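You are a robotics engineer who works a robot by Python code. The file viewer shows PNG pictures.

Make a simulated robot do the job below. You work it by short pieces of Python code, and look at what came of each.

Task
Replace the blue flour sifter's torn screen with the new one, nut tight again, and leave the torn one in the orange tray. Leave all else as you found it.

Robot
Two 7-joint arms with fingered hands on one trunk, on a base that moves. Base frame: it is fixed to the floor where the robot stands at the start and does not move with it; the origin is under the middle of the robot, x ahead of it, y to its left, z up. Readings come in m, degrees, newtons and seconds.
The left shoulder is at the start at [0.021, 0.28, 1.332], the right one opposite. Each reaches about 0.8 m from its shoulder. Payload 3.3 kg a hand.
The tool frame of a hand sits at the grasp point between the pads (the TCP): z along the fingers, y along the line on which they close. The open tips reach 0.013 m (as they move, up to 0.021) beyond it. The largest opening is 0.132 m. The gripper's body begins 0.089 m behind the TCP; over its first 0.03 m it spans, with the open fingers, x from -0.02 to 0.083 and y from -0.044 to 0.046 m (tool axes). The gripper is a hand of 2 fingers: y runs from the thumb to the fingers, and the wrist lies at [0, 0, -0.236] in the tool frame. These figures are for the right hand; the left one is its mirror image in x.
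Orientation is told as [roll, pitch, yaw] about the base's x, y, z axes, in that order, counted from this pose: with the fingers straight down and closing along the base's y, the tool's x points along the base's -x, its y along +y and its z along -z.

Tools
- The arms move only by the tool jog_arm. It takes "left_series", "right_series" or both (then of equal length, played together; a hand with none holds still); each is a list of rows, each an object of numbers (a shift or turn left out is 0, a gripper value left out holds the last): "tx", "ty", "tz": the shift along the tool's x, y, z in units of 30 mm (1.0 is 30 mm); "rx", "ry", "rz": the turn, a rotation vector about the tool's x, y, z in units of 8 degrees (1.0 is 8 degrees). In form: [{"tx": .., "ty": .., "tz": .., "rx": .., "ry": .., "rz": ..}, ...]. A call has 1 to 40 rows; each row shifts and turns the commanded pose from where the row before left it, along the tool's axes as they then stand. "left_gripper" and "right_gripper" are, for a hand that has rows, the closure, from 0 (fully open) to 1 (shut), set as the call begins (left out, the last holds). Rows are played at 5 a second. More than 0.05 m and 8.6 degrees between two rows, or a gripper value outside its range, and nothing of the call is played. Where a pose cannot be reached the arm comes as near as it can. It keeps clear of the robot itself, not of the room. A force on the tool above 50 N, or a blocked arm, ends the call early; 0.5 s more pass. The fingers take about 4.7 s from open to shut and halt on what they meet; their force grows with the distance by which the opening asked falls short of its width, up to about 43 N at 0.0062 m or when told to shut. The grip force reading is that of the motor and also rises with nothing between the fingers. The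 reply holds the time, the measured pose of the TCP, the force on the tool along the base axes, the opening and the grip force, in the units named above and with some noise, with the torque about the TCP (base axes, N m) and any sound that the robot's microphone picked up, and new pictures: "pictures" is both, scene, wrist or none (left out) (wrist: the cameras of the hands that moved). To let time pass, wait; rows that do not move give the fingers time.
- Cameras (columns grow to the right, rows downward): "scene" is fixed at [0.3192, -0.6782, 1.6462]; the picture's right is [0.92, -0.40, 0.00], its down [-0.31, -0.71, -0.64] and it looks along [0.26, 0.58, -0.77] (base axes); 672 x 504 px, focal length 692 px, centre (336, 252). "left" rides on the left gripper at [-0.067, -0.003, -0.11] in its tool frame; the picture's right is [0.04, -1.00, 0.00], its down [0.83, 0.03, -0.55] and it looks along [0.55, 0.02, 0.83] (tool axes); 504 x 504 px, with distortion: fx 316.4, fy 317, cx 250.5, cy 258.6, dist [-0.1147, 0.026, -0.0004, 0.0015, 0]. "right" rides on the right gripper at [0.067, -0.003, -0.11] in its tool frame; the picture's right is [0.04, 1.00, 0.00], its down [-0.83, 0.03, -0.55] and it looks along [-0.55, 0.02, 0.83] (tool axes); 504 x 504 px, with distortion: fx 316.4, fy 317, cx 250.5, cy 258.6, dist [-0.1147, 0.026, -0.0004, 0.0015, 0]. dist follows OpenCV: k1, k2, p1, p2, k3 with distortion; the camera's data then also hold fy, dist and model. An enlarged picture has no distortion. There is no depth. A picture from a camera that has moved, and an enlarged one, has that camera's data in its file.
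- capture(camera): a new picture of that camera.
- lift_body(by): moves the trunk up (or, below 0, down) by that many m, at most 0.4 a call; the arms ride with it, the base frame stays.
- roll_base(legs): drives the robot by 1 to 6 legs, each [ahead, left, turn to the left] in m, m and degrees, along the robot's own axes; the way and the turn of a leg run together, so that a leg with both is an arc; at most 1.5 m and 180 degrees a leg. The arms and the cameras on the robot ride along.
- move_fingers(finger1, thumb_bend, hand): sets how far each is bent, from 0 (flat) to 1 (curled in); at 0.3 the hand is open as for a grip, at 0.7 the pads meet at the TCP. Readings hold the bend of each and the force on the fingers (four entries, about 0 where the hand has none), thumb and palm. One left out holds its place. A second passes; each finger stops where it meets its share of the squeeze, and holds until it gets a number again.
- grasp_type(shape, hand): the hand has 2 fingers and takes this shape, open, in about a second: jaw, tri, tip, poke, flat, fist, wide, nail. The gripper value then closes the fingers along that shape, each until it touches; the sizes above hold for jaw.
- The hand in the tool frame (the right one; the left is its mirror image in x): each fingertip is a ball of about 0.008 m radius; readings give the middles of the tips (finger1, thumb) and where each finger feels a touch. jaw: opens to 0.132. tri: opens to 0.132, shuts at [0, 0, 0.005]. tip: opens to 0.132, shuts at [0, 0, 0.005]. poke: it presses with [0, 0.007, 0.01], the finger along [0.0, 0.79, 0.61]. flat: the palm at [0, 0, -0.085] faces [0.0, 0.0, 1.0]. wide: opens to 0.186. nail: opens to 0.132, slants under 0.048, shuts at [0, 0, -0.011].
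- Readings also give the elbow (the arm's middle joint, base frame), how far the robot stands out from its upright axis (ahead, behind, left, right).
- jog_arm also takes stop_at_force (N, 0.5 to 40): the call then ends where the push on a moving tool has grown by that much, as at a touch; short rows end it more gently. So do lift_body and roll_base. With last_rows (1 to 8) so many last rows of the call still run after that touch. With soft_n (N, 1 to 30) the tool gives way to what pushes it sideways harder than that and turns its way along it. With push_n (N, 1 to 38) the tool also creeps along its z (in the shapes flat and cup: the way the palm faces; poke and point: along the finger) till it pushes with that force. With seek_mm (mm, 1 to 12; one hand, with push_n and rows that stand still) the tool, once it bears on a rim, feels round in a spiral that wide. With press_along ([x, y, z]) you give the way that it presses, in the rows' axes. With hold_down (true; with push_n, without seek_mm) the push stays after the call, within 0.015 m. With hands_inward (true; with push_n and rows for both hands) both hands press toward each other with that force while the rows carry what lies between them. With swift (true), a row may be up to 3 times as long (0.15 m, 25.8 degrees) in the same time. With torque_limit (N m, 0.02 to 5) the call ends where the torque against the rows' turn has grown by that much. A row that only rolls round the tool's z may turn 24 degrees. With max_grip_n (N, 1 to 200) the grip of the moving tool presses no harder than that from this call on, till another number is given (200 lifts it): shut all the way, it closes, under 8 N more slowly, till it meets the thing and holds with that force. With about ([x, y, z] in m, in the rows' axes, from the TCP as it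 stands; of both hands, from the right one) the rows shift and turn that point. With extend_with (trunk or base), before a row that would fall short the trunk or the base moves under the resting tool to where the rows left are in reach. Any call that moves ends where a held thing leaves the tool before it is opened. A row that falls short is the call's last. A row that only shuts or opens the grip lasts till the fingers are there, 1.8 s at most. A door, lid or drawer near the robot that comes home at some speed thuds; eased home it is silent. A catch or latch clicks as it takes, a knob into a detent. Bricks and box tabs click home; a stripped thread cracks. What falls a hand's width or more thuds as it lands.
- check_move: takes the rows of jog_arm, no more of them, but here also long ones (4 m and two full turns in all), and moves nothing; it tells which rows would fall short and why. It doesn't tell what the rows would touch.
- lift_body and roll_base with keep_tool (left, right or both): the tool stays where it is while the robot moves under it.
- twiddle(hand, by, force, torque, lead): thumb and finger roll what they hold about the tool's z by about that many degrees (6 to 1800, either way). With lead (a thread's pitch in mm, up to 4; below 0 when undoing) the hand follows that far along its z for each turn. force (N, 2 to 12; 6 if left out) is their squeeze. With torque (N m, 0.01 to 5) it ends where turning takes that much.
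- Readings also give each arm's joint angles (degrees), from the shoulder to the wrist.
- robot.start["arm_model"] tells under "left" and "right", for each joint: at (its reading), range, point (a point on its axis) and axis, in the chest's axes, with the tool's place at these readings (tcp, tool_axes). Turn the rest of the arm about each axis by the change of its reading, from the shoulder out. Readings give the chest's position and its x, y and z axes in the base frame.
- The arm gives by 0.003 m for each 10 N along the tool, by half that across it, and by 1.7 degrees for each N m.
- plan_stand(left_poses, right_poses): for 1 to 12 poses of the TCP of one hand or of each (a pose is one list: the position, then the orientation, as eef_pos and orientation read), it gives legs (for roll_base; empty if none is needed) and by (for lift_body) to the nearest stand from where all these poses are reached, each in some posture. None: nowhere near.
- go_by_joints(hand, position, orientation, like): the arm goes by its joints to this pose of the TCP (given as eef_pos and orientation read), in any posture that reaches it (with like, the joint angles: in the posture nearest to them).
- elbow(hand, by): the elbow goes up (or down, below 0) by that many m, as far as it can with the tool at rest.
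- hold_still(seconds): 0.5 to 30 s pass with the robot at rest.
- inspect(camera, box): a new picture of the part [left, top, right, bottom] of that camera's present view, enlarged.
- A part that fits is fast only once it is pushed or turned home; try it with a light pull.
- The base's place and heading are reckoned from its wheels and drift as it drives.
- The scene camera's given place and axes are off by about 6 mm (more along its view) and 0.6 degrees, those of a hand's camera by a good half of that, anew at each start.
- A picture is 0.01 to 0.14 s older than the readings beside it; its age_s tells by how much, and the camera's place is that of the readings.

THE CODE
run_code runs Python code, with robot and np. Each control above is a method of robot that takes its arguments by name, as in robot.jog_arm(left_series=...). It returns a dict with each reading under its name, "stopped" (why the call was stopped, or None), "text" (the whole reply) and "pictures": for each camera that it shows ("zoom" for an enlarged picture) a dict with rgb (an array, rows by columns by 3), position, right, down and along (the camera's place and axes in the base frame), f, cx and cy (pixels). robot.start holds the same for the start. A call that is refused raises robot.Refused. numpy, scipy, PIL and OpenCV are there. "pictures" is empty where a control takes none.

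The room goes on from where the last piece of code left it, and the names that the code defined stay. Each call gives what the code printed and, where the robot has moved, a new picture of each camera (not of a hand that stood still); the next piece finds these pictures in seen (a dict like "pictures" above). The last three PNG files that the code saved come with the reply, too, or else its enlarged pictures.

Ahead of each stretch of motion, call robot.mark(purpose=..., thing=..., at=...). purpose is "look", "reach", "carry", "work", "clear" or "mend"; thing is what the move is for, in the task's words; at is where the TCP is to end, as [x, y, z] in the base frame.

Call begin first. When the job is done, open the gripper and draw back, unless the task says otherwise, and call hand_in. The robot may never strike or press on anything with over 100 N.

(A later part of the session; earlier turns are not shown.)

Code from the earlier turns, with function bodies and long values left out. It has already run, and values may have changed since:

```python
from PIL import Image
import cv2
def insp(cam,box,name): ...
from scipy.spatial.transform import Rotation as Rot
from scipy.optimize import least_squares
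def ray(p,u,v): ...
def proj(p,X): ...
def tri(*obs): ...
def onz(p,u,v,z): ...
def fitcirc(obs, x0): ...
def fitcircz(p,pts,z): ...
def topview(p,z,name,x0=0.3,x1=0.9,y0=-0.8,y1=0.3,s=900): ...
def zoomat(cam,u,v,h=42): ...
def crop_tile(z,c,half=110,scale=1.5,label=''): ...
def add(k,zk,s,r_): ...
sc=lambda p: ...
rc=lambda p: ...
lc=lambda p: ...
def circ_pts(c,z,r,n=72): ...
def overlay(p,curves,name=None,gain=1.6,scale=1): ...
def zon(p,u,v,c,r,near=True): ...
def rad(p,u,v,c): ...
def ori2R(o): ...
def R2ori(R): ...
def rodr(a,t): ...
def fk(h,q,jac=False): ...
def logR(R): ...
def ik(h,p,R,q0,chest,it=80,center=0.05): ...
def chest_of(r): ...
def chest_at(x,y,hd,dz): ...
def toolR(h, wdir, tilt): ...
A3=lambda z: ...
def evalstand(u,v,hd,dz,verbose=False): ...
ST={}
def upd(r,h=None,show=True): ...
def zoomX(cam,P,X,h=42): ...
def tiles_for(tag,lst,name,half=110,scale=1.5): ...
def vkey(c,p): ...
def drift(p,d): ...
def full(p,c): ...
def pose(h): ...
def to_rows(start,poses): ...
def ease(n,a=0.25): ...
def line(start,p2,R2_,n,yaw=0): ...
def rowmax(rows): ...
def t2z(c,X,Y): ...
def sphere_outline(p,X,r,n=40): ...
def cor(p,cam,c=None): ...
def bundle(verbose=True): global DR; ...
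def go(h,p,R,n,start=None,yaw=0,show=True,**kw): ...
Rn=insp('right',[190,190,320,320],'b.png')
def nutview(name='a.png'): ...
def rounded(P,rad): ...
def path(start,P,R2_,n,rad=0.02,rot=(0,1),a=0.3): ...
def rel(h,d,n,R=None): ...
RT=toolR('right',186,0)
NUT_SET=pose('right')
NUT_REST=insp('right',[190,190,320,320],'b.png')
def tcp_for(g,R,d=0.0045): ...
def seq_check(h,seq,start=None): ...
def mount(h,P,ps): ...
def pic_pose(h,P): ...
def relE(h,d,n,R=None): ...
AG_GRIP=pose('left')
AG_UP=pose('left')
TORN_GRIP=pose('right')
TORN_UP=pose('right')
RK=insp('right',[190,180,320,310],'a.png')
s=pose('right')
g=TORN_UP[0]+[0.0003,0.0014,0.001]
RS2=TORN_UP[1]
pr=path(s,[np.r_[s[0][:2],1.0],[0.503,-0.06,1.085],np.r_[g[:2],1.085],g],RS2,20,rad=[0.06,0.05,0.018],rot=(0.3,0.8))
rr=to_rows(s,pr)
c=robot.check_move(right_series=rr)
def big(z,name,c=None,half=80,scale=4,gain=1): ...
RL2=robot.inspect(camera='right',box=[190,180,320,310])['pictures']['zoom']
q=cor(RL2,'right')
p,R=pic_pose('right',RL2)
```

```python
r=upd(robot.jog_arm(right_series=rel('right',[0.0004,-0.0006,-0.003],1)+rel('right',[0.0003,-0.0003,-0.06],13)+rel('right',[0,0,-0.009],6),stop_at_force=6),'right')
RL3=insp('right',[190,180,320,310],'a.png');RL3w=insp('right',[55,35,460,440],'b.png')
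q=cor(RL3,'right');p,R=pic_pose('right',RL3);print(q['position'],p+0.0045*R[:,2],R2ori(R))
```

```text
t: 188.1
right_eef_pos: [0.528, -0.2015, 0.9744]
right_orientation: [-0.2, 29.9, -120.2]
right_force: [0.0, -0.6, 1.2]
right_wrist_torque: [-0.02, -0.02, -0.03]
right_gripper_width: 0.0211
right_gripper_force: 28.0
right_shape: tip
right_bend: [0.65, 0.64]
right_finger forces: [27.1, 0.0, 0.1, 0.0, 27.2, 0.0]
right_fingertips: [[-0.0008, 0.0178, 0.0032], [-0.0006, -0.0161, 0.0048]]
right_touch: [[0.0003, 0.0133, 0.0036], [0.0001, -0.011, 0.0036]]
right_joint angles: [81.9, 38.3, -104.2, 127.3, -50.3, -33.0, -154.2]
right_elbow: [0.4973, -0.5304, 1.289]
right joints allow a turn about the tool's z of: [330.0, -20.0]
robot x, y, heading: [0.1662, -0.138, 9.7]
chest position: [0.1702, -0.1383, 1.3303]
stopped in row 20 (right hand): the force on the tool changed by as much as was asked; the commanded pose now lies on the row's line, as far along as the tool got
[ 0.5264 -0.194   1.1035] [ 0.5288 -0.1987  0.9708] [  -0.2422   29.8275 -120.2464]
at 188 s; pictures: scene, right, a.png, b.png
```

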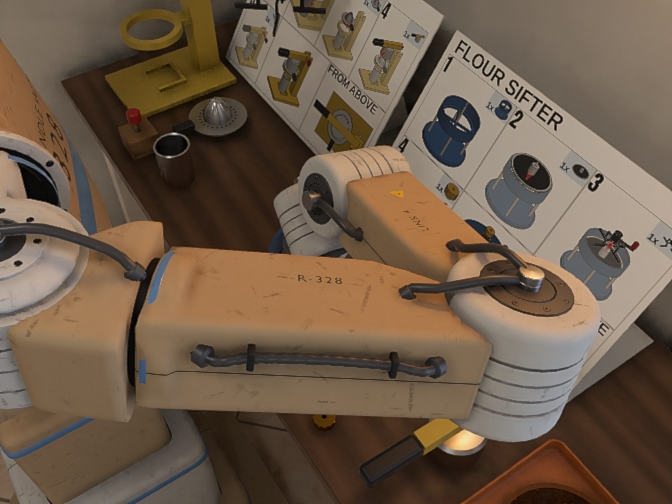

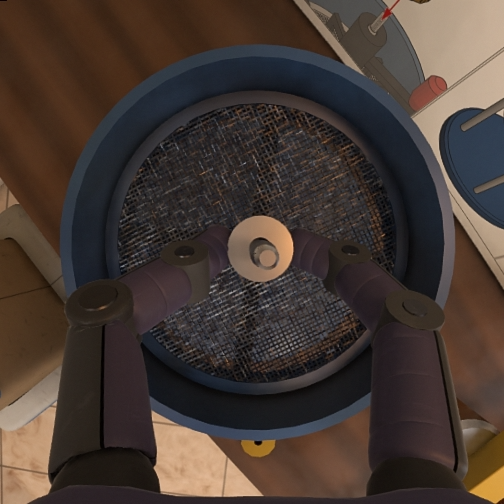

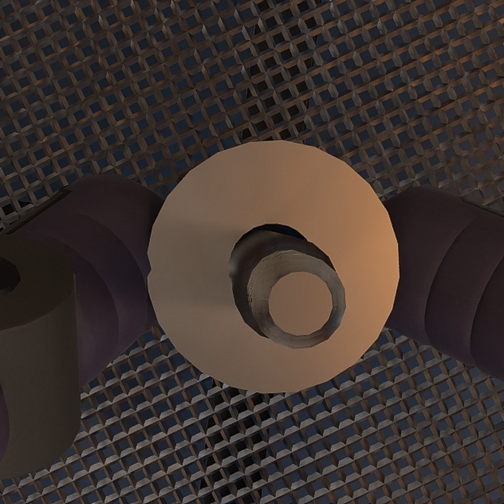

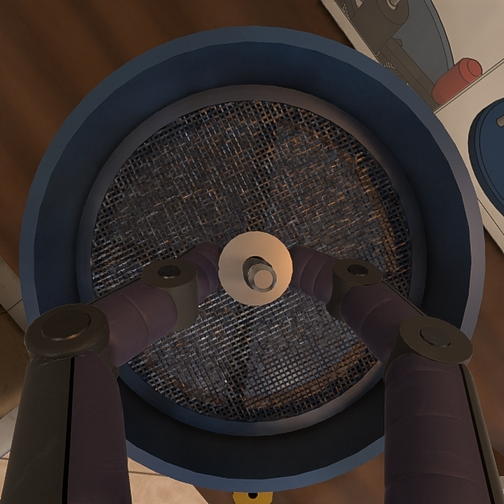

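```python
robot.mark(purpose='clear',thing="new screen",at=[float(v) for v in pose('right')[0]])
r=upd(robot.jog_arm(right_series=[{}],right_gripper=0.67),'right',show=False);print(ST['right_gripper_width'],ST['right_force'])
RL4w=insp('right',[55,35,460,440],'c.png')
s=pose('right');gN=np.r_[NUT_SET[0][:2],0.870]
pr=path(s,[np.r_[s[0][:2],1.035],np.r_[gN[:2],1.02],gN],RT,22,rad=[0.025,0.04],rot=(0.12,0.6));rr=to_rows(s,pr)
s=pose('left');g=np.r_[AG_GRIP[0][:2]+[0.0003,-0.001],AG_UP[0][2]]
pl=path(s,[np.r_[g[:2],1.125],g],AG_UP[1],18,rad=0.025,rot=(0,0.75));rl=to_rows(s,pl)
print(rowmax(rr),rowmax(rl));rl=[{}]*7+rl;rr=rr+[{}]*3
c=robot.check_move(left_series=rl,right_series=rr);print(c['text'])
if 'every row' in c['text'] and ST['right_gripper_width']>0.04:
    robot.mark(purpose='carry',thing="the sifter's agitator (back onto the post)",at=[float(v) for v in AG_GRIP[0]])
    r=upd(robot.jog_arm(left_series=rl,right_series=rr))
    LI=insp('left',[190,180,320,310],'a.png');LIw=insp('left',[85,55,425,395],'b.png')
    q=cor(LI,'left');p,R=pic_pose('left',LI);print(q['position'],p+0.0045*R[:,2],R2ori(R))
```

```text
0.0443 [0.3, -0.1, -0.3]
(np.float64(0.020837601242020398), np.float64(6.900507919562769)) (np.float64(0.030148686345525397), np.float64(3.9508073232515444))
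every row is in reach
left fingertips at the last pose, as now bent (base frame): [[0.541, -0.19, 1.06], [0.517, -0.214, 1.06]]
right fingertips at the last pose, as now bent (base frame): [[0.459, -0.373, 0.865], [0.452, -0.313, 0.865]]
t: 195.5
left_eef_pos: [0.5289, -0.2007, 1.064]
left_orientation: [0.6, -30.3, -45.0]
left_force: [-0.5, 0.4, -0.6]
left_wrist_torque: [-0.01, 0.0, -0.01]
left_gripper_width: 0.0201
left_gripper_force: 27.8
left_shape: jaw
left_bend: [0.65, 0.64]
left_finger forces: [26.3, 0.1, 0.1, 0.1, 26.2, 0.0]
left_fingertips: [[0.0004, 0.017, 0.0034], [0.0002, -0.0164, 0.004]]
left_touch: [[-0.0002, 0.0118, 0.0047], [-0.0005, -0.0114, 0.0042]]
left_joint angles: [104.2, -12.2, -103.7, 97.3, -54.9, -14.0, -125.3]
left_elbow: [0.4209, 0.0995, 1.3925]
right_eef_pos: [0.4565, -0.344, 0.8697]
right_orientation: [-0.2, 0.1, -173.7]
right_force: [0.1, 0.3, 0.2]
right_wrist_torque: [0.01, 0.0, 0.01]
right_gripper_width: 0.0439
right_gripper_force: 0.2
right_shape: tip
right_bend: [0.57, 0.57]
right_finger forces: [0.0, 0.0, 0.0, 0.0, 0.0, 0.0]
right_fingertips: [[-0.0001, 0.0301, 0.005], [-0.0003, -0.0295, 0.0052]]
right_joint angles: [80.6, 34.7, -122.1, 120.7, -60.0, -25.5, -95.3]
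right_elbow: [0.5006, -0.5171, 1.2724]
left joints allow a turn about the tool's z of: [50.0, -310.0]
right joints allow a turn about the tool's z of: [270.0, -80.0]
robot x, y, heading: [0.1662, -0.138, 9.7]
chest position: [0.1707, -0.1411, 1.3306]
[ 0.5291 -0.2004  1.1935] [ 0.5301 -0.2002  1.0597] [  0.6621 -30.3649 -45.1544]
at 195 s; pictures: scene, right, left, c.png, a.png, b.png
```

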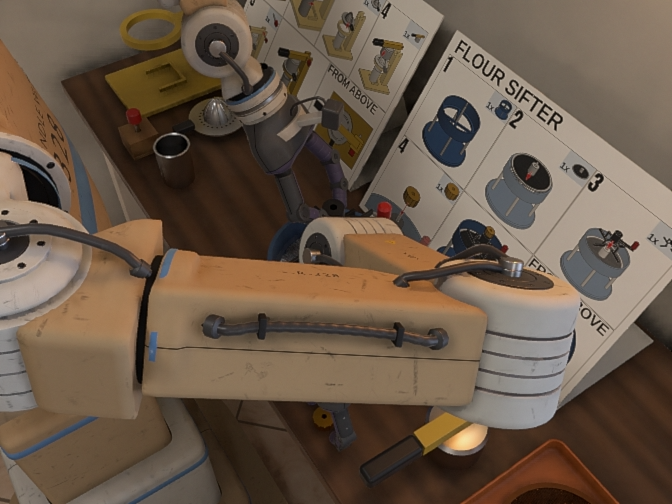

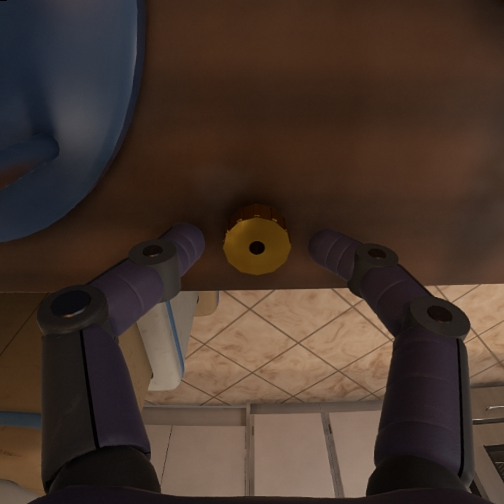

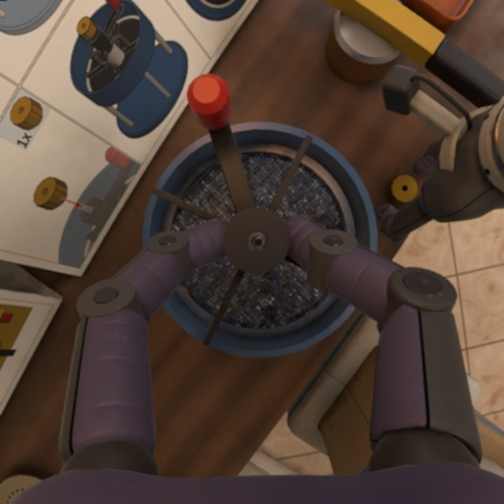

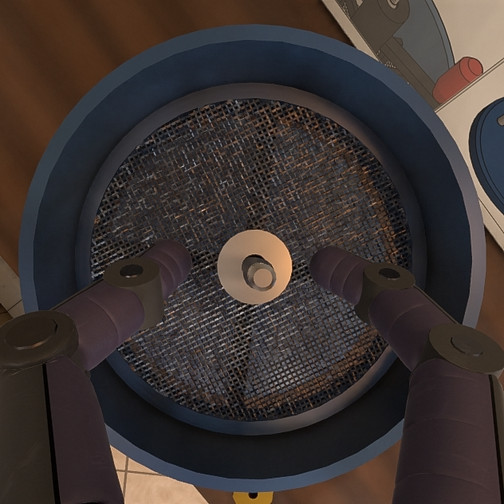

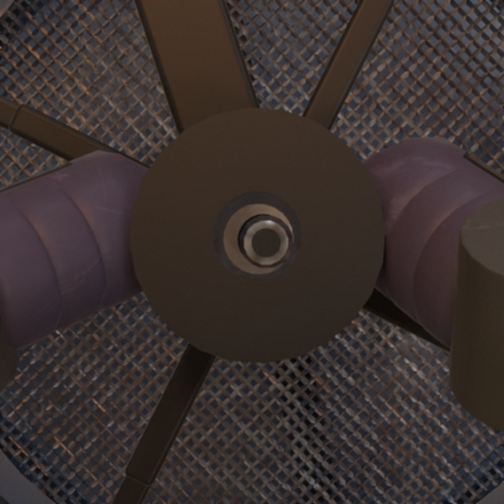

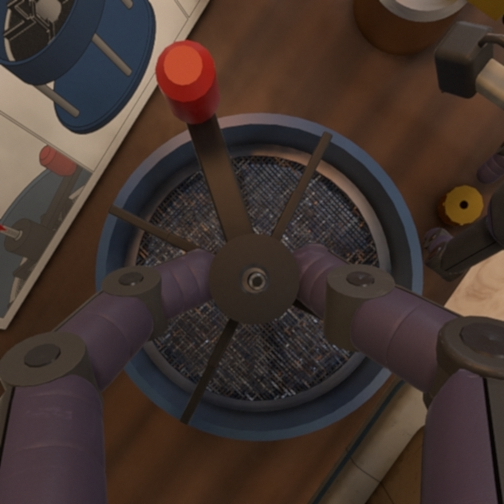

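```python
r=upd(robot.jog_arm(left_series=rel('left',[-0.0008,-0.0003,-0.002],1)+rel('left',[0,0,-0.009],3)+rel('left',[0,0,-0.04],9)+rel('left',[0,0,-0.009],6),stop_at_force=6),'left')
LJ=insp('left',[190,180,320,310],'a.png');LJw=insp('left',[85,55,425,395],'b.png')
q=cor(LJ,'left');p,R=pic_pose('left',LJ);print(q['position'],p+0.0045*R[:,2],R2ori(R))
RM=insp('right',[190,190,320,320],'c.png')
```

```text
t: 199.4
left_eef_pos: [0.5277, -0.2009, 1.0071]
left_orientation: [0.6, -30.5, -44.9]
left_force: [0.5, 0.6, 4.5]
left_wrist_torque: [-0.02, 0.02, -0.03]
left_gripper_width: 0.0202
left_gripper_force: 27.9
left_shape: jaw
left_bend: [0.65, 0.64]
left_finger forces: [28.0, 0.1, 0.0, 0.0, 27.3, 0.1]
left_fingertips: [[0.0004, 0.017, 0.0034], [0.0002, -0.0164, 0.004]]
left_touch: [[0.0004, 0.0114, 0.004], [-0.0002, -0.0124, 0.0042]]
left_joint angles: [96.7, -13.7, -110.4, 94.1, -49.2, -20.0, -129.5]
left_elbow: [0.4288, 0.0923, 1.3533]
left joints allow a turn about the tool's z of: [30.0, -330.0]
robot x, y, heading: [0.1662, -0.138, 9.7]
chest position: [0.1703, -0.141, 1.3307]
[ 0.528  -0.2018  1.1365] [ 0.5291 -0.2017  1.0027] [  0.6363 -30.4231 -45.0604]
at 199 s; pictures: scene, left, a.png, b.png, c.png
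```

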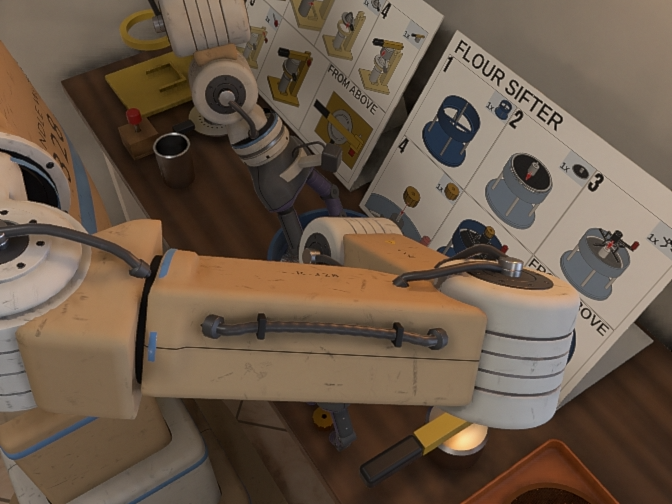

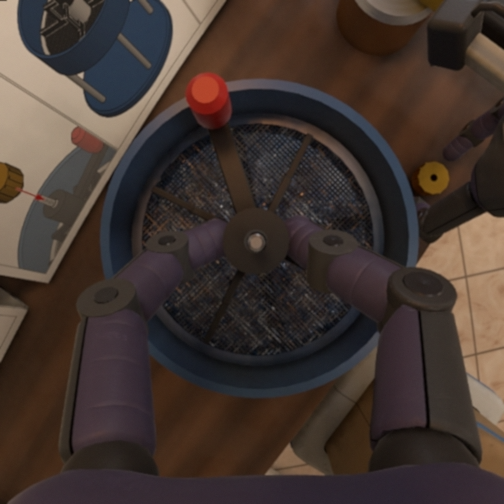

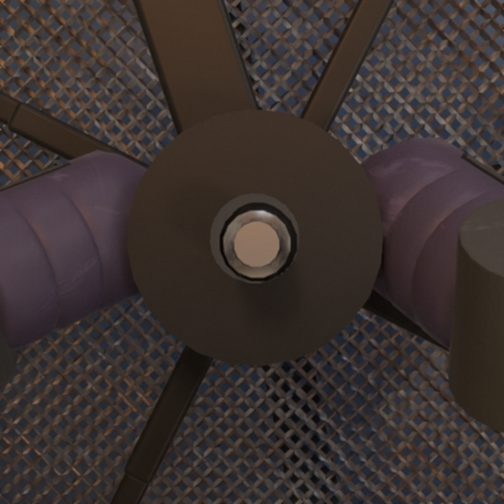

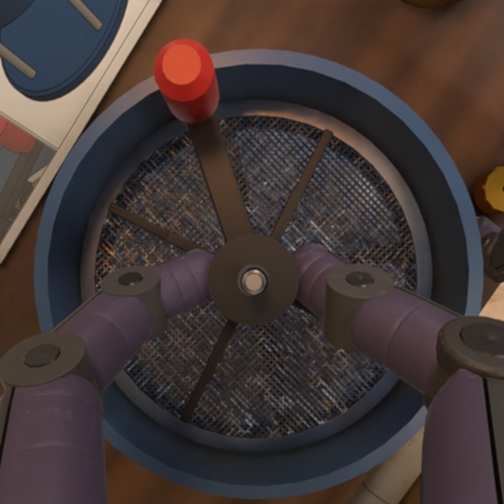

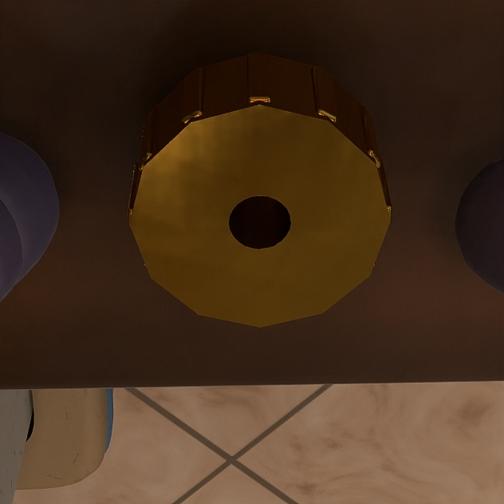

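```python
def nutfit(z,verts,hole,tilt=False):
    q=cor(z,'right');p,R=pic_pose('right',z)
    def res(x):
        o=list(proj(q,x[:3])[0]-hole);n=np.array([x[3],x[4],1.]) if tilt else np.array([0,0,1.])
        for u,v in verts:
            o_,d=ray(q,u,v);X=o_+d*((x[:3]-o_)@n)/(d@n);o.append((np.linalg.norm(X-x[:3])-0.014)*9500)
        return o+[x[3]*1e-3,x[4]*1e-3]
    s=least_squares(res,np.r_[p,0,0],method='lm');X=s.x[:3];print('world',X,'tool',R.T@(X-p),'tilt',np.degrees(s.x[3:]),'res',np.abs(s.fun).max().round(1),'tcp',p);return X,R.T@(X-p)
nutfit(Rn,[(123,230),(391,235),(252,341),(264,117),(187,325),(316,330),(139,285),(368,291)],(257.5,234.5))
nutfit(NUT_REST,[(121,254),(392,249),(258,362),(255,138),(191,350),(322,347),(141,309),(372,305)],(255.7,256))
Xn,Xt=nutfit(RM,[(130,216),(391,215),(260,327),(260,105),(196,313),(325,312),(148,273),(371,272)],(260,222))
```

```text
world [ 0.5271 -0.2011  1.0312] tool [ 0.0005 -0.0001 -0.0013] tilt [0. 0.] res 1.5 tcp [ 0.5266 -0.2014  1.0299]
world [ 0.455  -0.344   0.8672] tool [-0.0007 -0.0002 -0.0035] tilt [0. 0.] res 1.3 tcp [ 0.4557 -0.3442  0.8637]
world [ 0.4556 -0.344   0.8679] tool [-0.0001  0.0003  0.0024] tilt [0. 0.] res 0.8 tcp [ 0.4557 -0.3437  0.8703]
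at 199 s; pictures: none, as the robot has not moved
```

```python
LREST=np.array([0.53,0.0,1.14])
robot.mark(purpose='clear',thing="the sifter's agitator",at=[float(v) for v in LREST])
r=upd(robot.jog_arm(left_series=[{}],left_gripper=0.67),'left',show=False);print(ST['left_gripper_width'],ST['left_force'])
LK=insp('left',[190,180,320,310],'b.png')
s=pose('left');pl=path(s,[np.r_[s[0][:2],1.08],LREST],s[1],11,rad=0.035);rl=to_rows(s,pl)
rr=rel('right',[0,-0.0002,-0.0035],1)+[{}]*10
c=robot.check_move(left_series=rl,right_series=rr);print(rowmax(rl),c['text'])
if 'every row' in c['text'] and ST['left_gripper_width']>0.04:
    robot.mark(purpose='reach',thing="nut",at=[0.456,-0.344,0.866])
    r=upd(robot.jog_arm(left_series=rl,right_series=rr,right_gripper=1.0,max_grip_n=22))
    RO=insp('right',[190,190,320,320],'a.png')
```

```text
0.0451 [0.5, 0.2, -0.2]
(np.float64(0.0328294402648242), np.float64(0.0)) every row is in reach
left fingertips at the last pose, as now bent (base frame): [[0.553, 0.02, 1.132], [0.51, -0.022, 1.133]]
right fingertips at the last pose, as now bent (base frame): [[0.459, -0.373, 0.861], [0.452, -0.313, 0.861]]
t: 204.6
left_eef_pos: [0.53, 0.0015, 1.1357]
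left_orientation: [0.5, -30.4, -45.0]
left_force: [0.5, 0.1, 0.2]
left_wrist_torque: [0.0, 0.0, -0.01]
left_gripper_width: 0.0451
left_gripper_force: 0.1
left_shape: jaw
left_bend: [0.57, 0.56]
left_finger forces: [0.0, 0.0, 0.0, 0.0, 0.0, 0.0]
left_fingertips: [[0.0004, 0.0296, 0.0054], [0.0, -0.0309, 0.0031]]
left_joint angles: [113.0, 29.5, -100.2, 124.3, -57.3, -3.9, -137.4]
left_elbow: [0.3632, 0.3, 1.4296]
right_eef_pos: [0.4548, -0.3433, 0.8665]
right_orientation: [-0.2, 0.1, -173.7]
right_force: [0.6, 0.9, 0.0]
right_wrist_torque: [-0.01, 0.0, -0.03]
right_gripper_width: 0.0217
right_gripper_force: 21.8
right_shape: tip
right_bend: [0.63, 0.64]
right_finger forces: [19.8, 0.1, 0.1, 0.0, 19.8, 0.1]
right_fingertips: [[-0.0006, 0.0197, 0.0046], [0.0005, -0.0169, 0.0035]]
right_touch: [[-0.0009, 0.0149, 0.0045], [0.0006, -0.0113, 0.0035]]
right_joint angles: [80.0, 34.8, -122.3, 119.9, -59.4, -25.8, -96.2]
right_elbow: [0.4995, -0.5153, 1.267]
left joints allow a turn about the tool's z of: [30.0, -310.0]
right joints allow a turn about the tool's z of: [270.0, -80.0]
robot x, y, heading: [0.1662, -0.138, 9.7]
chest position: [0.171, -0.1387, 1.3299]
at 205 s; pictures: scene, right, left, b.png, a.png
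```

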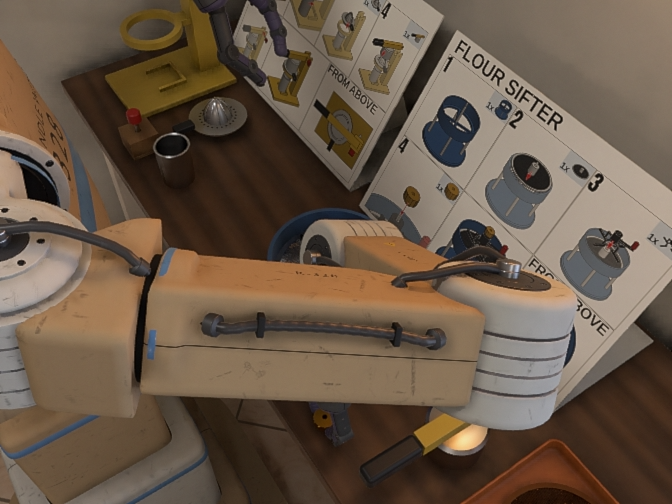

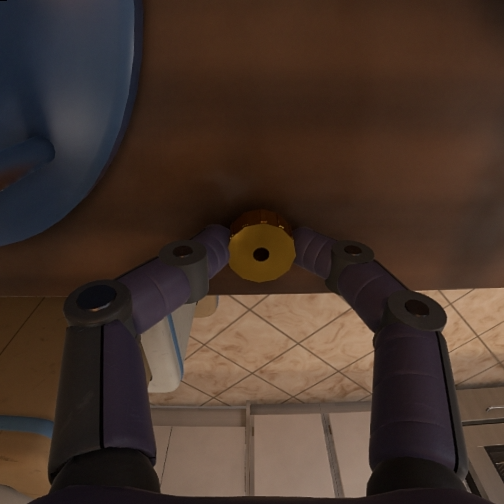

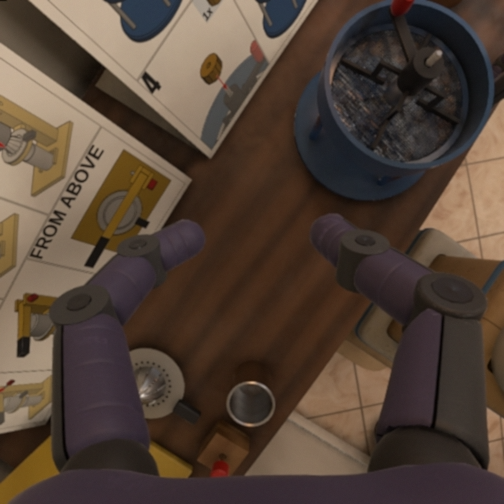

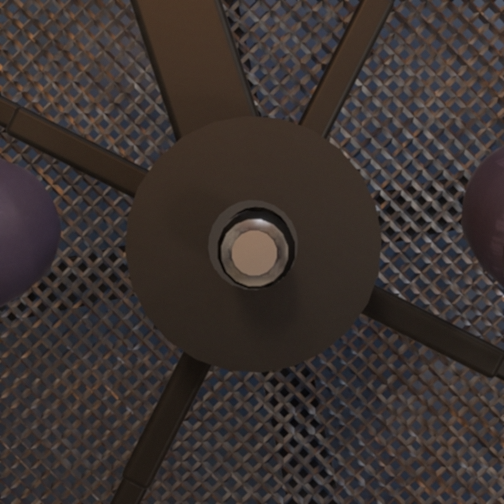

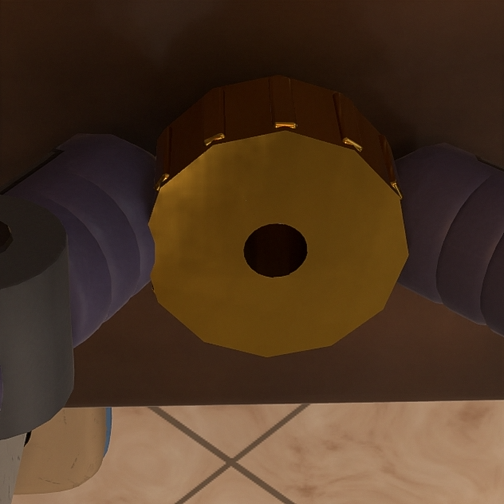

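```python
LP=zoomat('left',436,57);LPw=robot.inspect(camera='left',box=[285,0,504,219])['pictures']['zoom']
Xn,Xt=nutfit(RO,[(269,357),(285,132),(204,339),(335,345),(387,306),(409,252),(157,296),(215,144),(352,150)],(275.5,250.5))
s=pose('right');RN2=Rot.from_euler('z',46,degrees=True).as_matrix()@s[1]
g=np.r_[0.5277,-0.2011,1.054]-RN2@Xt
pr=path(s,[np.r_[s[0][:2],1.07],np.r_[g[:2],1.075],g],RN2,20,rad=[0.05,0.016],rot=(0.42,0.88));rr=to_rows(s,pr)
c=robot.check_move(right_series=rr);print(rowmax(rr),g,c['text'])
if 'every row' in c['text']:
    robot.mark(purpose='carry',thing="nut (onto the post's thread)",at=[float(g[0]),float(g[1]),1.036])
    r=upd(robot.jog_arm(right_series=rr),'right')
    RP=insp('right',[190,160,320,290],'a.png');RPw=insp('right',[100,10,410,320],'b.png');LQ=zoomat('left',436,57)
    Image.fromarray(np.clip(np.hstack([LP['rgb'],LQ['rgb']])*1.8,0,255).astype(np.uint8)).save('c.png')
    print(pic_pose('right',RP)[0],R2ori(pic_pose('right',RP)[1]))
```

```text
world [ 0.4549 -0.3463  0.8688] tool [-0.0006  0.0019 -0.0024] tilt [0. 0.] res 0.9 tcp [ 0.4553 -0.3443  0.8664]
(np.float64(0.023948163733826695), np.float64(5.965697240865038)) [ 0.5265 -0.1994  1.0516] every row is in reach
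right fingertips at the last pose, as now bent (base frame): [[0.543, -0.211, 1.046], [0.514, -0.189, 1.047]]
t: 208.9
right_eef_pos: [0.5266, -0.1988, 1.0513]
right_orientation: [-0.4, -0.2, -127.9]
right_force: [0.1, 0.5, -0.7]
right_wrist_torque: [0.01, -0.01, 0.01]
right_gripper_width: 0.0217
right_gripper_force: 22.1
right_shape: tip
right_bend: [0.63, 0.64]
right_finger forces: [19.7, 0.0, 0.0, 0.1, 19.7, 0.1]
right_fingertips: [[-0.0006, 0.0197, 0.0046], [0.0005, -0.0169, 0.0035]]
right_touch: [[-0.0012, 0.0149, 0.0053], [0.0004, -0.011, 0.0045]]
right_joint angles: [110.8, 11.0, -111.1, 107.2, -67.6, 14.4, -127.2]
right_elbow: [0.5117, -0.3987, 1.4204]
right joints allow a turn about the tool's z of: [300.0, -50.0]
robot x, y, heading: [0.1662, -0.138, 9.7]
chest position: [0.1701, -0.1386, 1.33]
[ 0.5274 -0.1975  1.0515] [  -0.4155    0.0216 -127.7613]
at 209 s; pictures: scene, right, a.png, b.png, c.png
```

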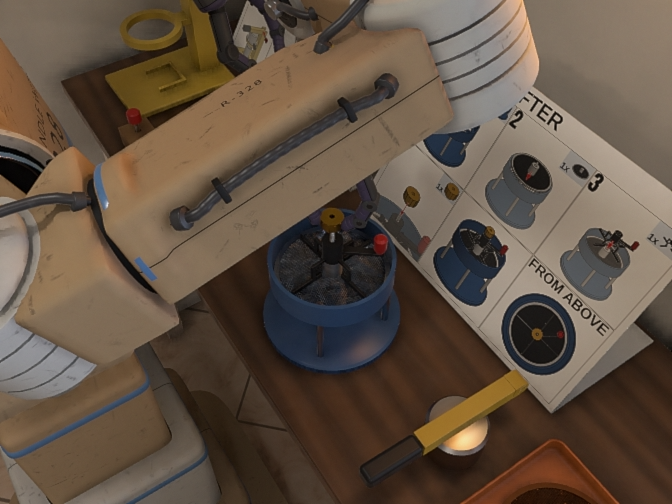

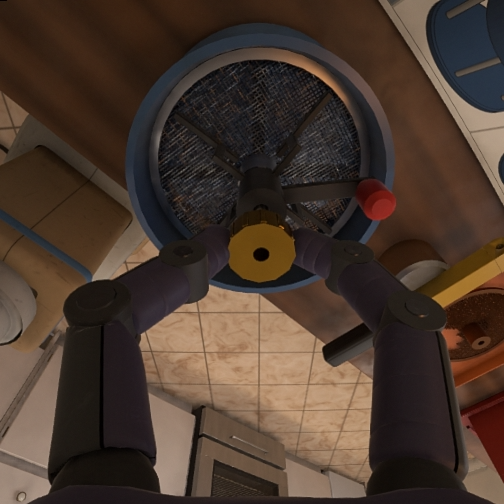

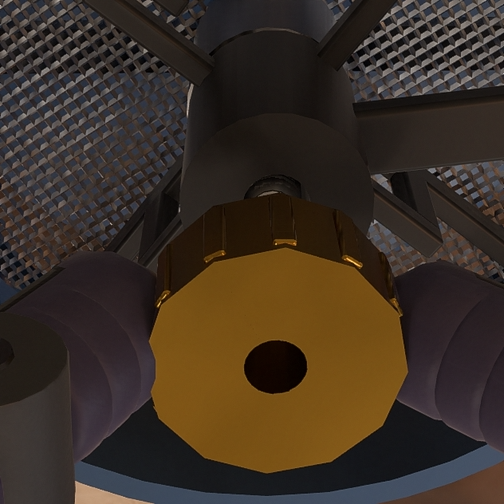

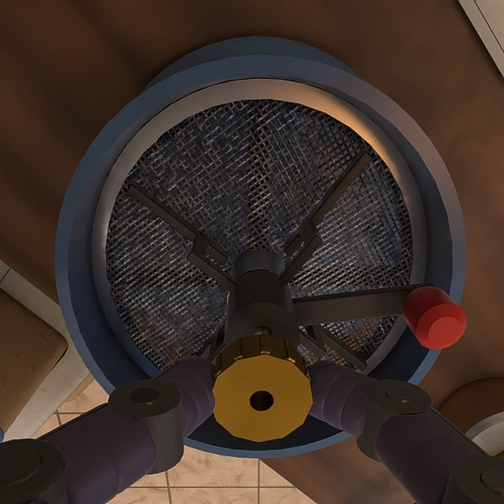

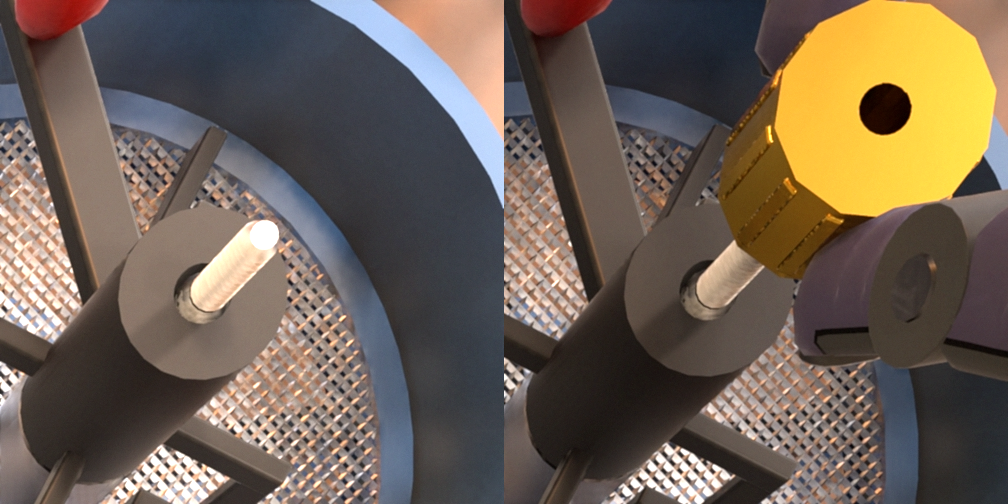

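```python
SQ=robot.inspect(camera='scene',box=[295,205,407,289])['pictures']['zoom']
def darkblob(z,c,r=45,frac=0.45):
    im=z['rgb'][...,0].astype(float);x0,y0=int(c[0]-r),int(c[1]-r);sub=cv2.GaussianBlur(im[y0:y0+2*r,x0:x0+2*r],(0,0),0.8)
    edge=np.median(np.r_[sub[0],sub[-1],sub[:,0],sub[:,-1]]);m=(sub<edge*(0.35+frac)).astype(np.uint8)
    cs,_=cv2.findContours(m,cv2.RETR_EXTERNAL,cv2.CHAIN_APPROX_NONE);k=max(cs,key=cv2.contourArea);e=cv2.fitEllipse(cv2.convexHull(k))
    return np.array(e[0])+[x0,y0],e[1]
hs=darkblob(SQ,(222,72),30);hl=darkblob(LQ,(381,109));hr=darkblob(RP,(275.5,366.5),50);print(hs,hl,hr)
qs=full(SQ,'scene');ql=cor(LQ,'left');qr=cor(RP,'right')
A=[];b=[]
for q,h,ref,zr in ((qs,hs[0],(222.5,145),1.0328),(ql,hl[0],(265,232),1.029)):
    c=onz(q,*ref,zr)[:2];o,d=ray(q,*h);n=np.array([-d[1],d[0]]);n/=np.linalg.norm(n);A.append(n);b.append(rad(q,*h,c));print(c,n,b[-1],'at z=1.054',onz(q,*h,1.054)[:2]-c,'1.055',onz(q,*h,1.055)[:2]-c)
print('offset',np.linalg.solve(A,b))
print('R cam: nut',onz(qr,*hr[0],1.0539),'hub',fitcircz(qr,[(275,113),(180,200),(370,190),(205,140),(345,140)],1.0145),'ring',fitcircz(cor(RPw,'right'),[(54,255),(263,55),(466,255),(260,458)],0.9824))
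Image.fromarray(crop_tile(SQ,np.array([222,150]),half=150,scale=2.2)).save('a.png')
```

```text
(array([221.9952,  68.4578]), (26.040708541870117, 34.6795768737793)) (array([380.6658, 108.6123]), (51.84232711791992, 54.74191665649414)) (array([275.1862, 366.5144]), (54.021976470947266, 63.97557067871094))
[ 0.5278 -0.2008] [-0.9167  0.3997] 0.0001429414318673599 at z=1.054 [0.0004 0.0012] 1.055 [0.     0.0004]
[ 0.5294 -0.1993] [ 1.     -0.0093] 0.00030114660427527784 at z=1.054 [0.0003 0.0004] 1.055 [0.0003 0.0013]
offset [0.0003 0.0011]
R cam: nut [ 0.5286 -0.199   1.0539] hub (array([ 0.5293, -0.1992,  1.0145,  0.0126]), np.float64(0.00011692971313038807)) ring (array([ 0.5286, -0.1994,  0.9824,  0.0797]), np.float64(0.00015234543358366714))
at 209 s; pictures: a.png
```

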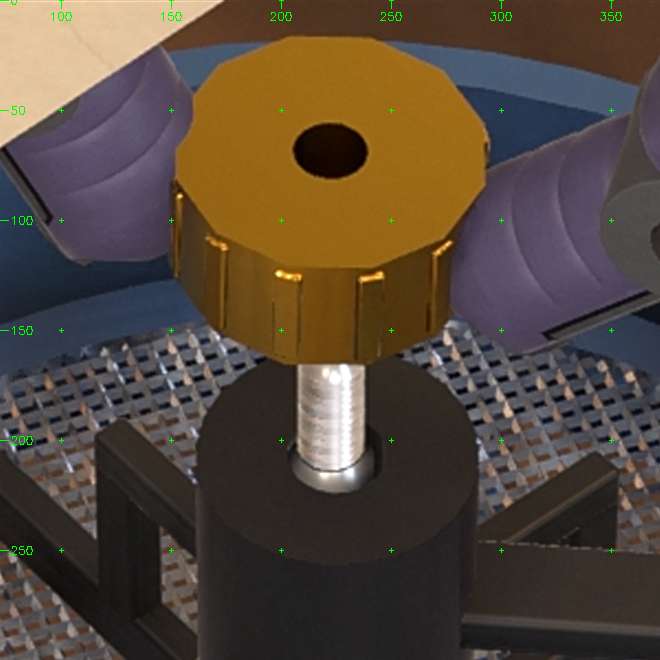

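```python
r=upd(robot.jog_arm(right_series=rel('right',[-0.0003,-0.0008,-0.003],1)+rel('right',[0,0,-0.018],12),stop_at_force=4),'right')
SQ2=nutview('a.png');RP2=insp('right',[190,190,320,320],'b.png');LQ2=zoomat('left',436,57);Image.fromarray(np.clip(LQ2['rgb']*1.8,0,255).astype(np.uint8)).save('c.png')
print(pic_pose('right',RP2)[0],R2ori(pic_pose('right',RP2)[1]))
```

```text
t: 212.2
right_eef_pos: [0.5277, -0.2001, 1.0339]
right_orientation: [-0.4, -0.2, -127.9]
right_force: [0.8, -0.5, 0.4]
right_wrist_torque: [0.0, -0.05, 0.0]
right_gripper_width: 0.0216
right_gripper_force: 21.9
right_shape: tip
right_bend: [0.64, 0.64]
right_finger forces: [20.7, 0.1, 0.1, 0.0, 20.2, 0.1]
right_fingertips: [[0.0008, 0.0189, 0.0051], [0.0005, -0.0169, 0.0035]]
right_touch: [[0.0, 0.0148, 0.0049], [0.0005, -0.0123, 0.0044]]
right_joint angles: [108.5, 10.7, -112.3, 106.8, -66.6, 11.8, -127.5]
right_elbow: [0.5114, -0.3941, 1.4095]
right joints allow a turn about the tool's z of: [300.0, -50.0]
robot x, y, heading: [0.1662, -0.138, 9.7]
chest position: [0.17, -0.1387, 1.33]
stopped in row 13 (right hand): the force on the tool changed by as much as was asked; the commanded pose now lies on the row's line, as far along as the tool got
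[ 0.5274 -0.1992  1.0327] [  -0.398     0.0268 -127.8182]
at 212 s; pictures: scene, right, a.png, b.png, c.png
```

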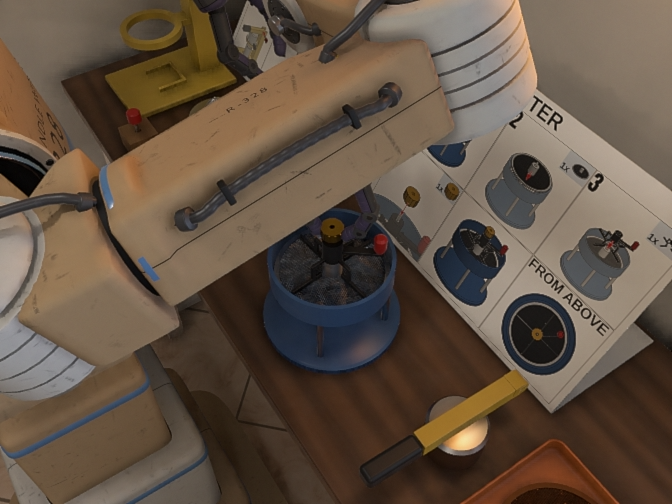

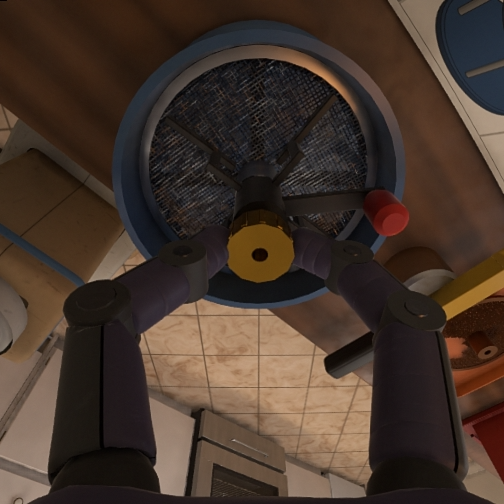

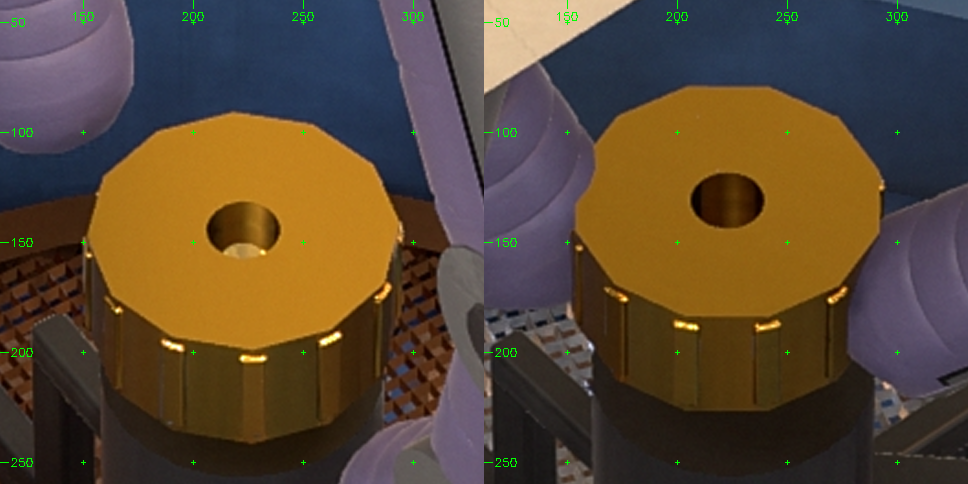

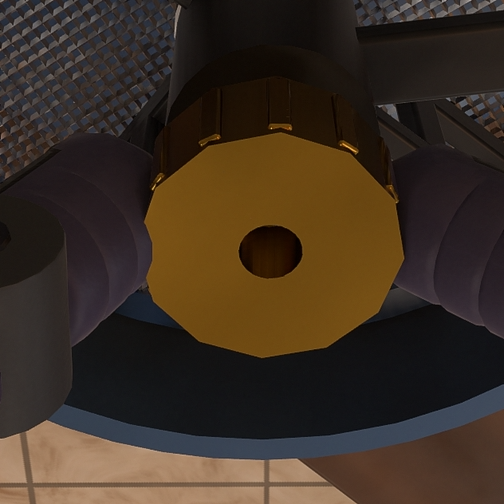

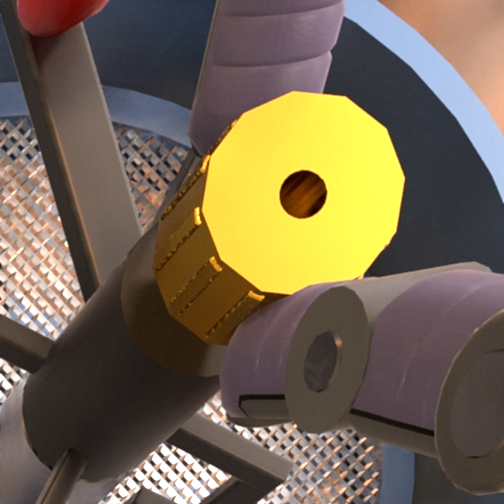

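```python
robot.mark(purpose='work',thing='nut (screw on and tighten)',at=[0.5277,-0.2007,1.030])
def roll(deg,step=23):
    n=int(np.ceil(abs(deg)/step));return [dict(rz=deg/n/8)]*n
try:
    r=upd(robot.jog_arm(right_series=roll(270,18),push_n=3,torque_limit=0.2,about=[-0.0005,0.0012,0.0]),'right')
except robot.Refused as e: print('refused',e)
def lview(name='c.png'):
    z=zoomat('left',436,57);Image.fromarray(np.clip(np.hstack([LQ2['rgb'],z['rgb']])*1.8,0,255).astype(np.uint8)).save(name);return z
SQ3=nutview('a.png');RP3=insp('right',[190,190,320,320],'b.png');LQ3=lview()
```

```text
t: 215.7
right_eef_pos: [0.5274, -0.2013, 1.0334]
right_orientation: [0.0, 0.0, -38.3]
right_force: [3.7, 0.2, 3.6]
right_wrist_torque: [0.03, 0.05, 0.01]
right_gripper_width: 0.0214
right_gripper_force: 22.4
right_shape: tip
right_bend: [0.64, 0.64]
right_finger forces: [22.0, 0.0, 0.0, 0.0, 20.6, 0.0]
right_fingertips: [[0.0008, 0.0189, 0.0051], [0.0005, -0.0169, 0.0035]]
right_touch: [[-0.0011, 0.0133, 0.0049], [0.0012, -0.0119, 0.0038]]
right_joint angles: [95.8, 13.3, -94.9, 104.1, -85.1, 4.1, 138.5]
right_elbow: [0.5223, -0.4032, 1.3584]
right joints allow a turn about the tool's z of: [30.0, -320.0]
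robot x, y, heading: [0.1662, -0.138, 9.6]
chest position: [0.1704, -0.1387, 1.3301]
at 216 s; pictures: scene, right, a.png, b.png, c.png
```

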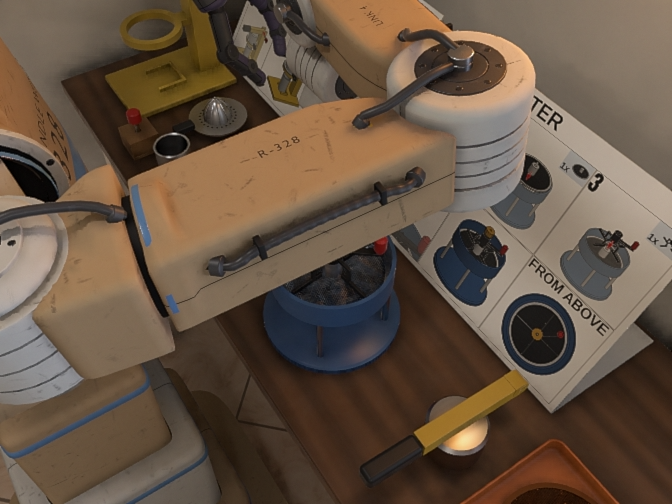

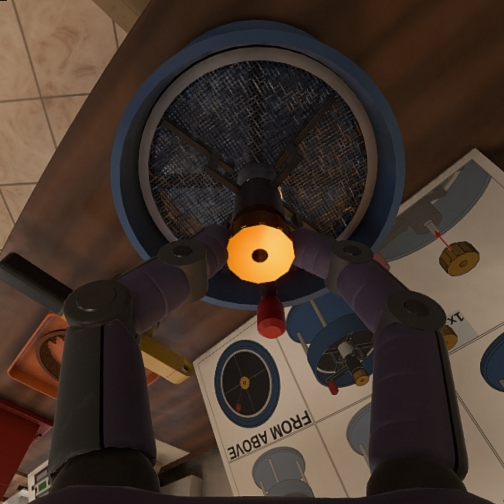

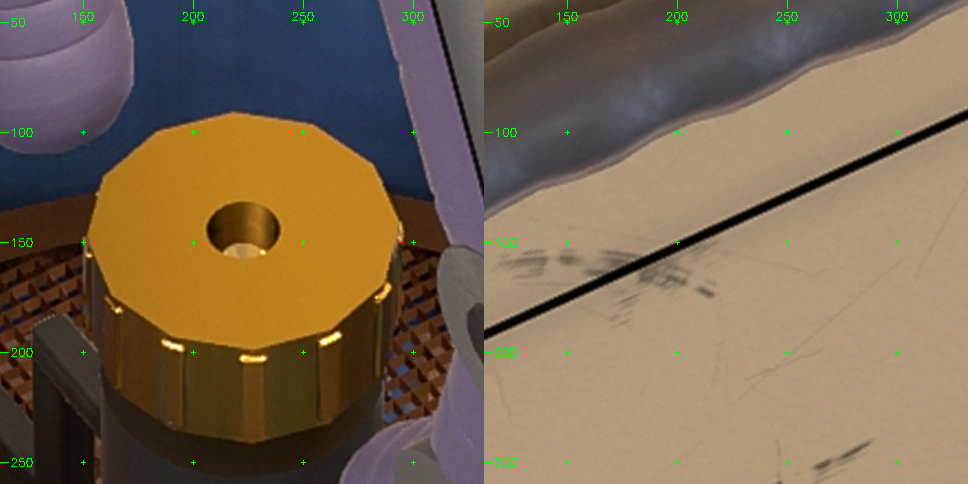

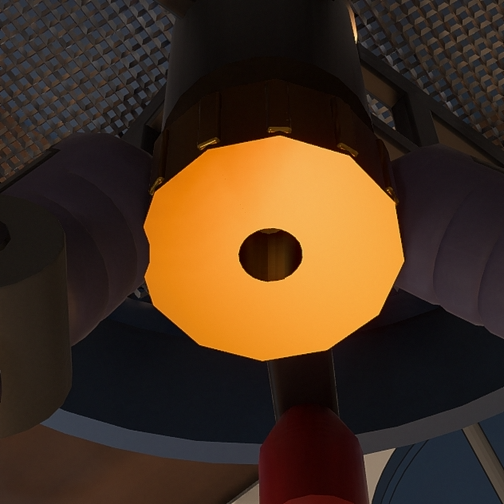

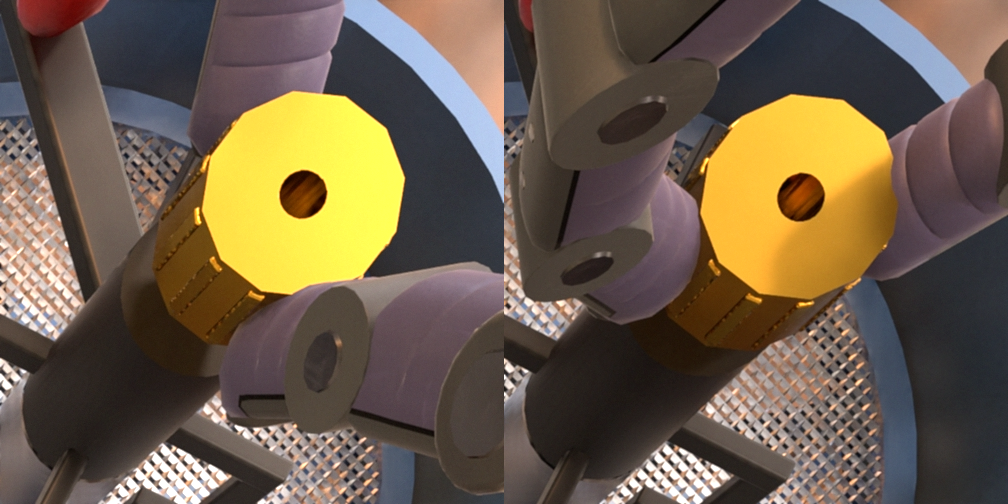

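```python
def nut_in_tool(ztop):
    z=robot.inspect(camera='right',box=[190,190,320,320])['pictures']['zoom']
    im=z['rgb'].astype(float);m=((im[...,0]-im[...,2])>0.55*np.median((im[...,0]-im[...,2])[290:320,230:290])).astype(np.uint8)
    m=cv2.morphologyEx(m,cv2.MORPH_OPEN,np.ones((5,5),np.uint8));cs,hi=cv2.findContours(m,cv2.RETR_CCOMP,cv2.CHAIN_APPROX_NONE)
    i=int(np.argmax([cv2.contourArea(c) for c in cs]));holes=[c for c,h in zip(cs,hi[0]) if h[3]==i]
    e=cv2.fitEllipse(cv2.convexHull(max(holes,key=cv2.contourArea)));p,R=pic_pose('right',z);X=onz(cor(z,'right'),*e[0],ztop)
    return z,e,R.T@(X-p),p
upd(robot.jog_arm(right_series=[{}],right_gripper=0.73),show=False);print(ST['right_gripper_width'],ST['right_force'])
R=pose('right')[1]
r=upd(robot.jog_arm(right_series=rel('right',R@[-0.0005,0.0012,0]+[0.0004,0,0],1)+roll(-290)),'right')
z,e,t,p=nut_in_tool(1.035);print(e,t,p);Image.fromarray(z['rgb']).save('b.png');SQ4=nutview('a.png')
```

```text
0.0372 [-0.9, 0.0, -0.1]
t: 220.7
right_eef_pos: [0.5261, -0.2001, 1.0313]
right_orientation: [-0.4, -0.1, -107.6]
right_force: [-0.1, -0.2, -0.6]
right_wrist_torque: [0.0, 0.03, -0.01]
right_gripper_width: 0.0372
right_gripper_force: 0.0
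right_shape: tip
right_bend: [0.59, 0.59]
right_finger forces: [0.0, 0.0, 0.0, 0.1, 0.0, 0.1]
right_fingertips: [[0.0001, 0.0266, 0.0053], [0.0, -0.0275, 0.0052]]
right_joint angles: [119.3, 4.5, -128.9, 108.6, -47.4, 17.1, -142.3]
right_elbow: [0.4928, -0.3698, 1.4579]
right joints allow a turn about the tool's z of: [320.0, -30.0]
robot x, y, heading: [0.1662, -0.138, 9.7]
chest position: [0.1699, -0.1385, 1.3299]
((260.38311767578125, 258.4033203125), (54.42401885986328, 65.75275421142578), 89.7087173461914) [-0.0004  0.0002 -0.0043] [ 0.5287 -0.2011  1.0307]
at 221 s; pictures: scene, right, b.png, a.png
```

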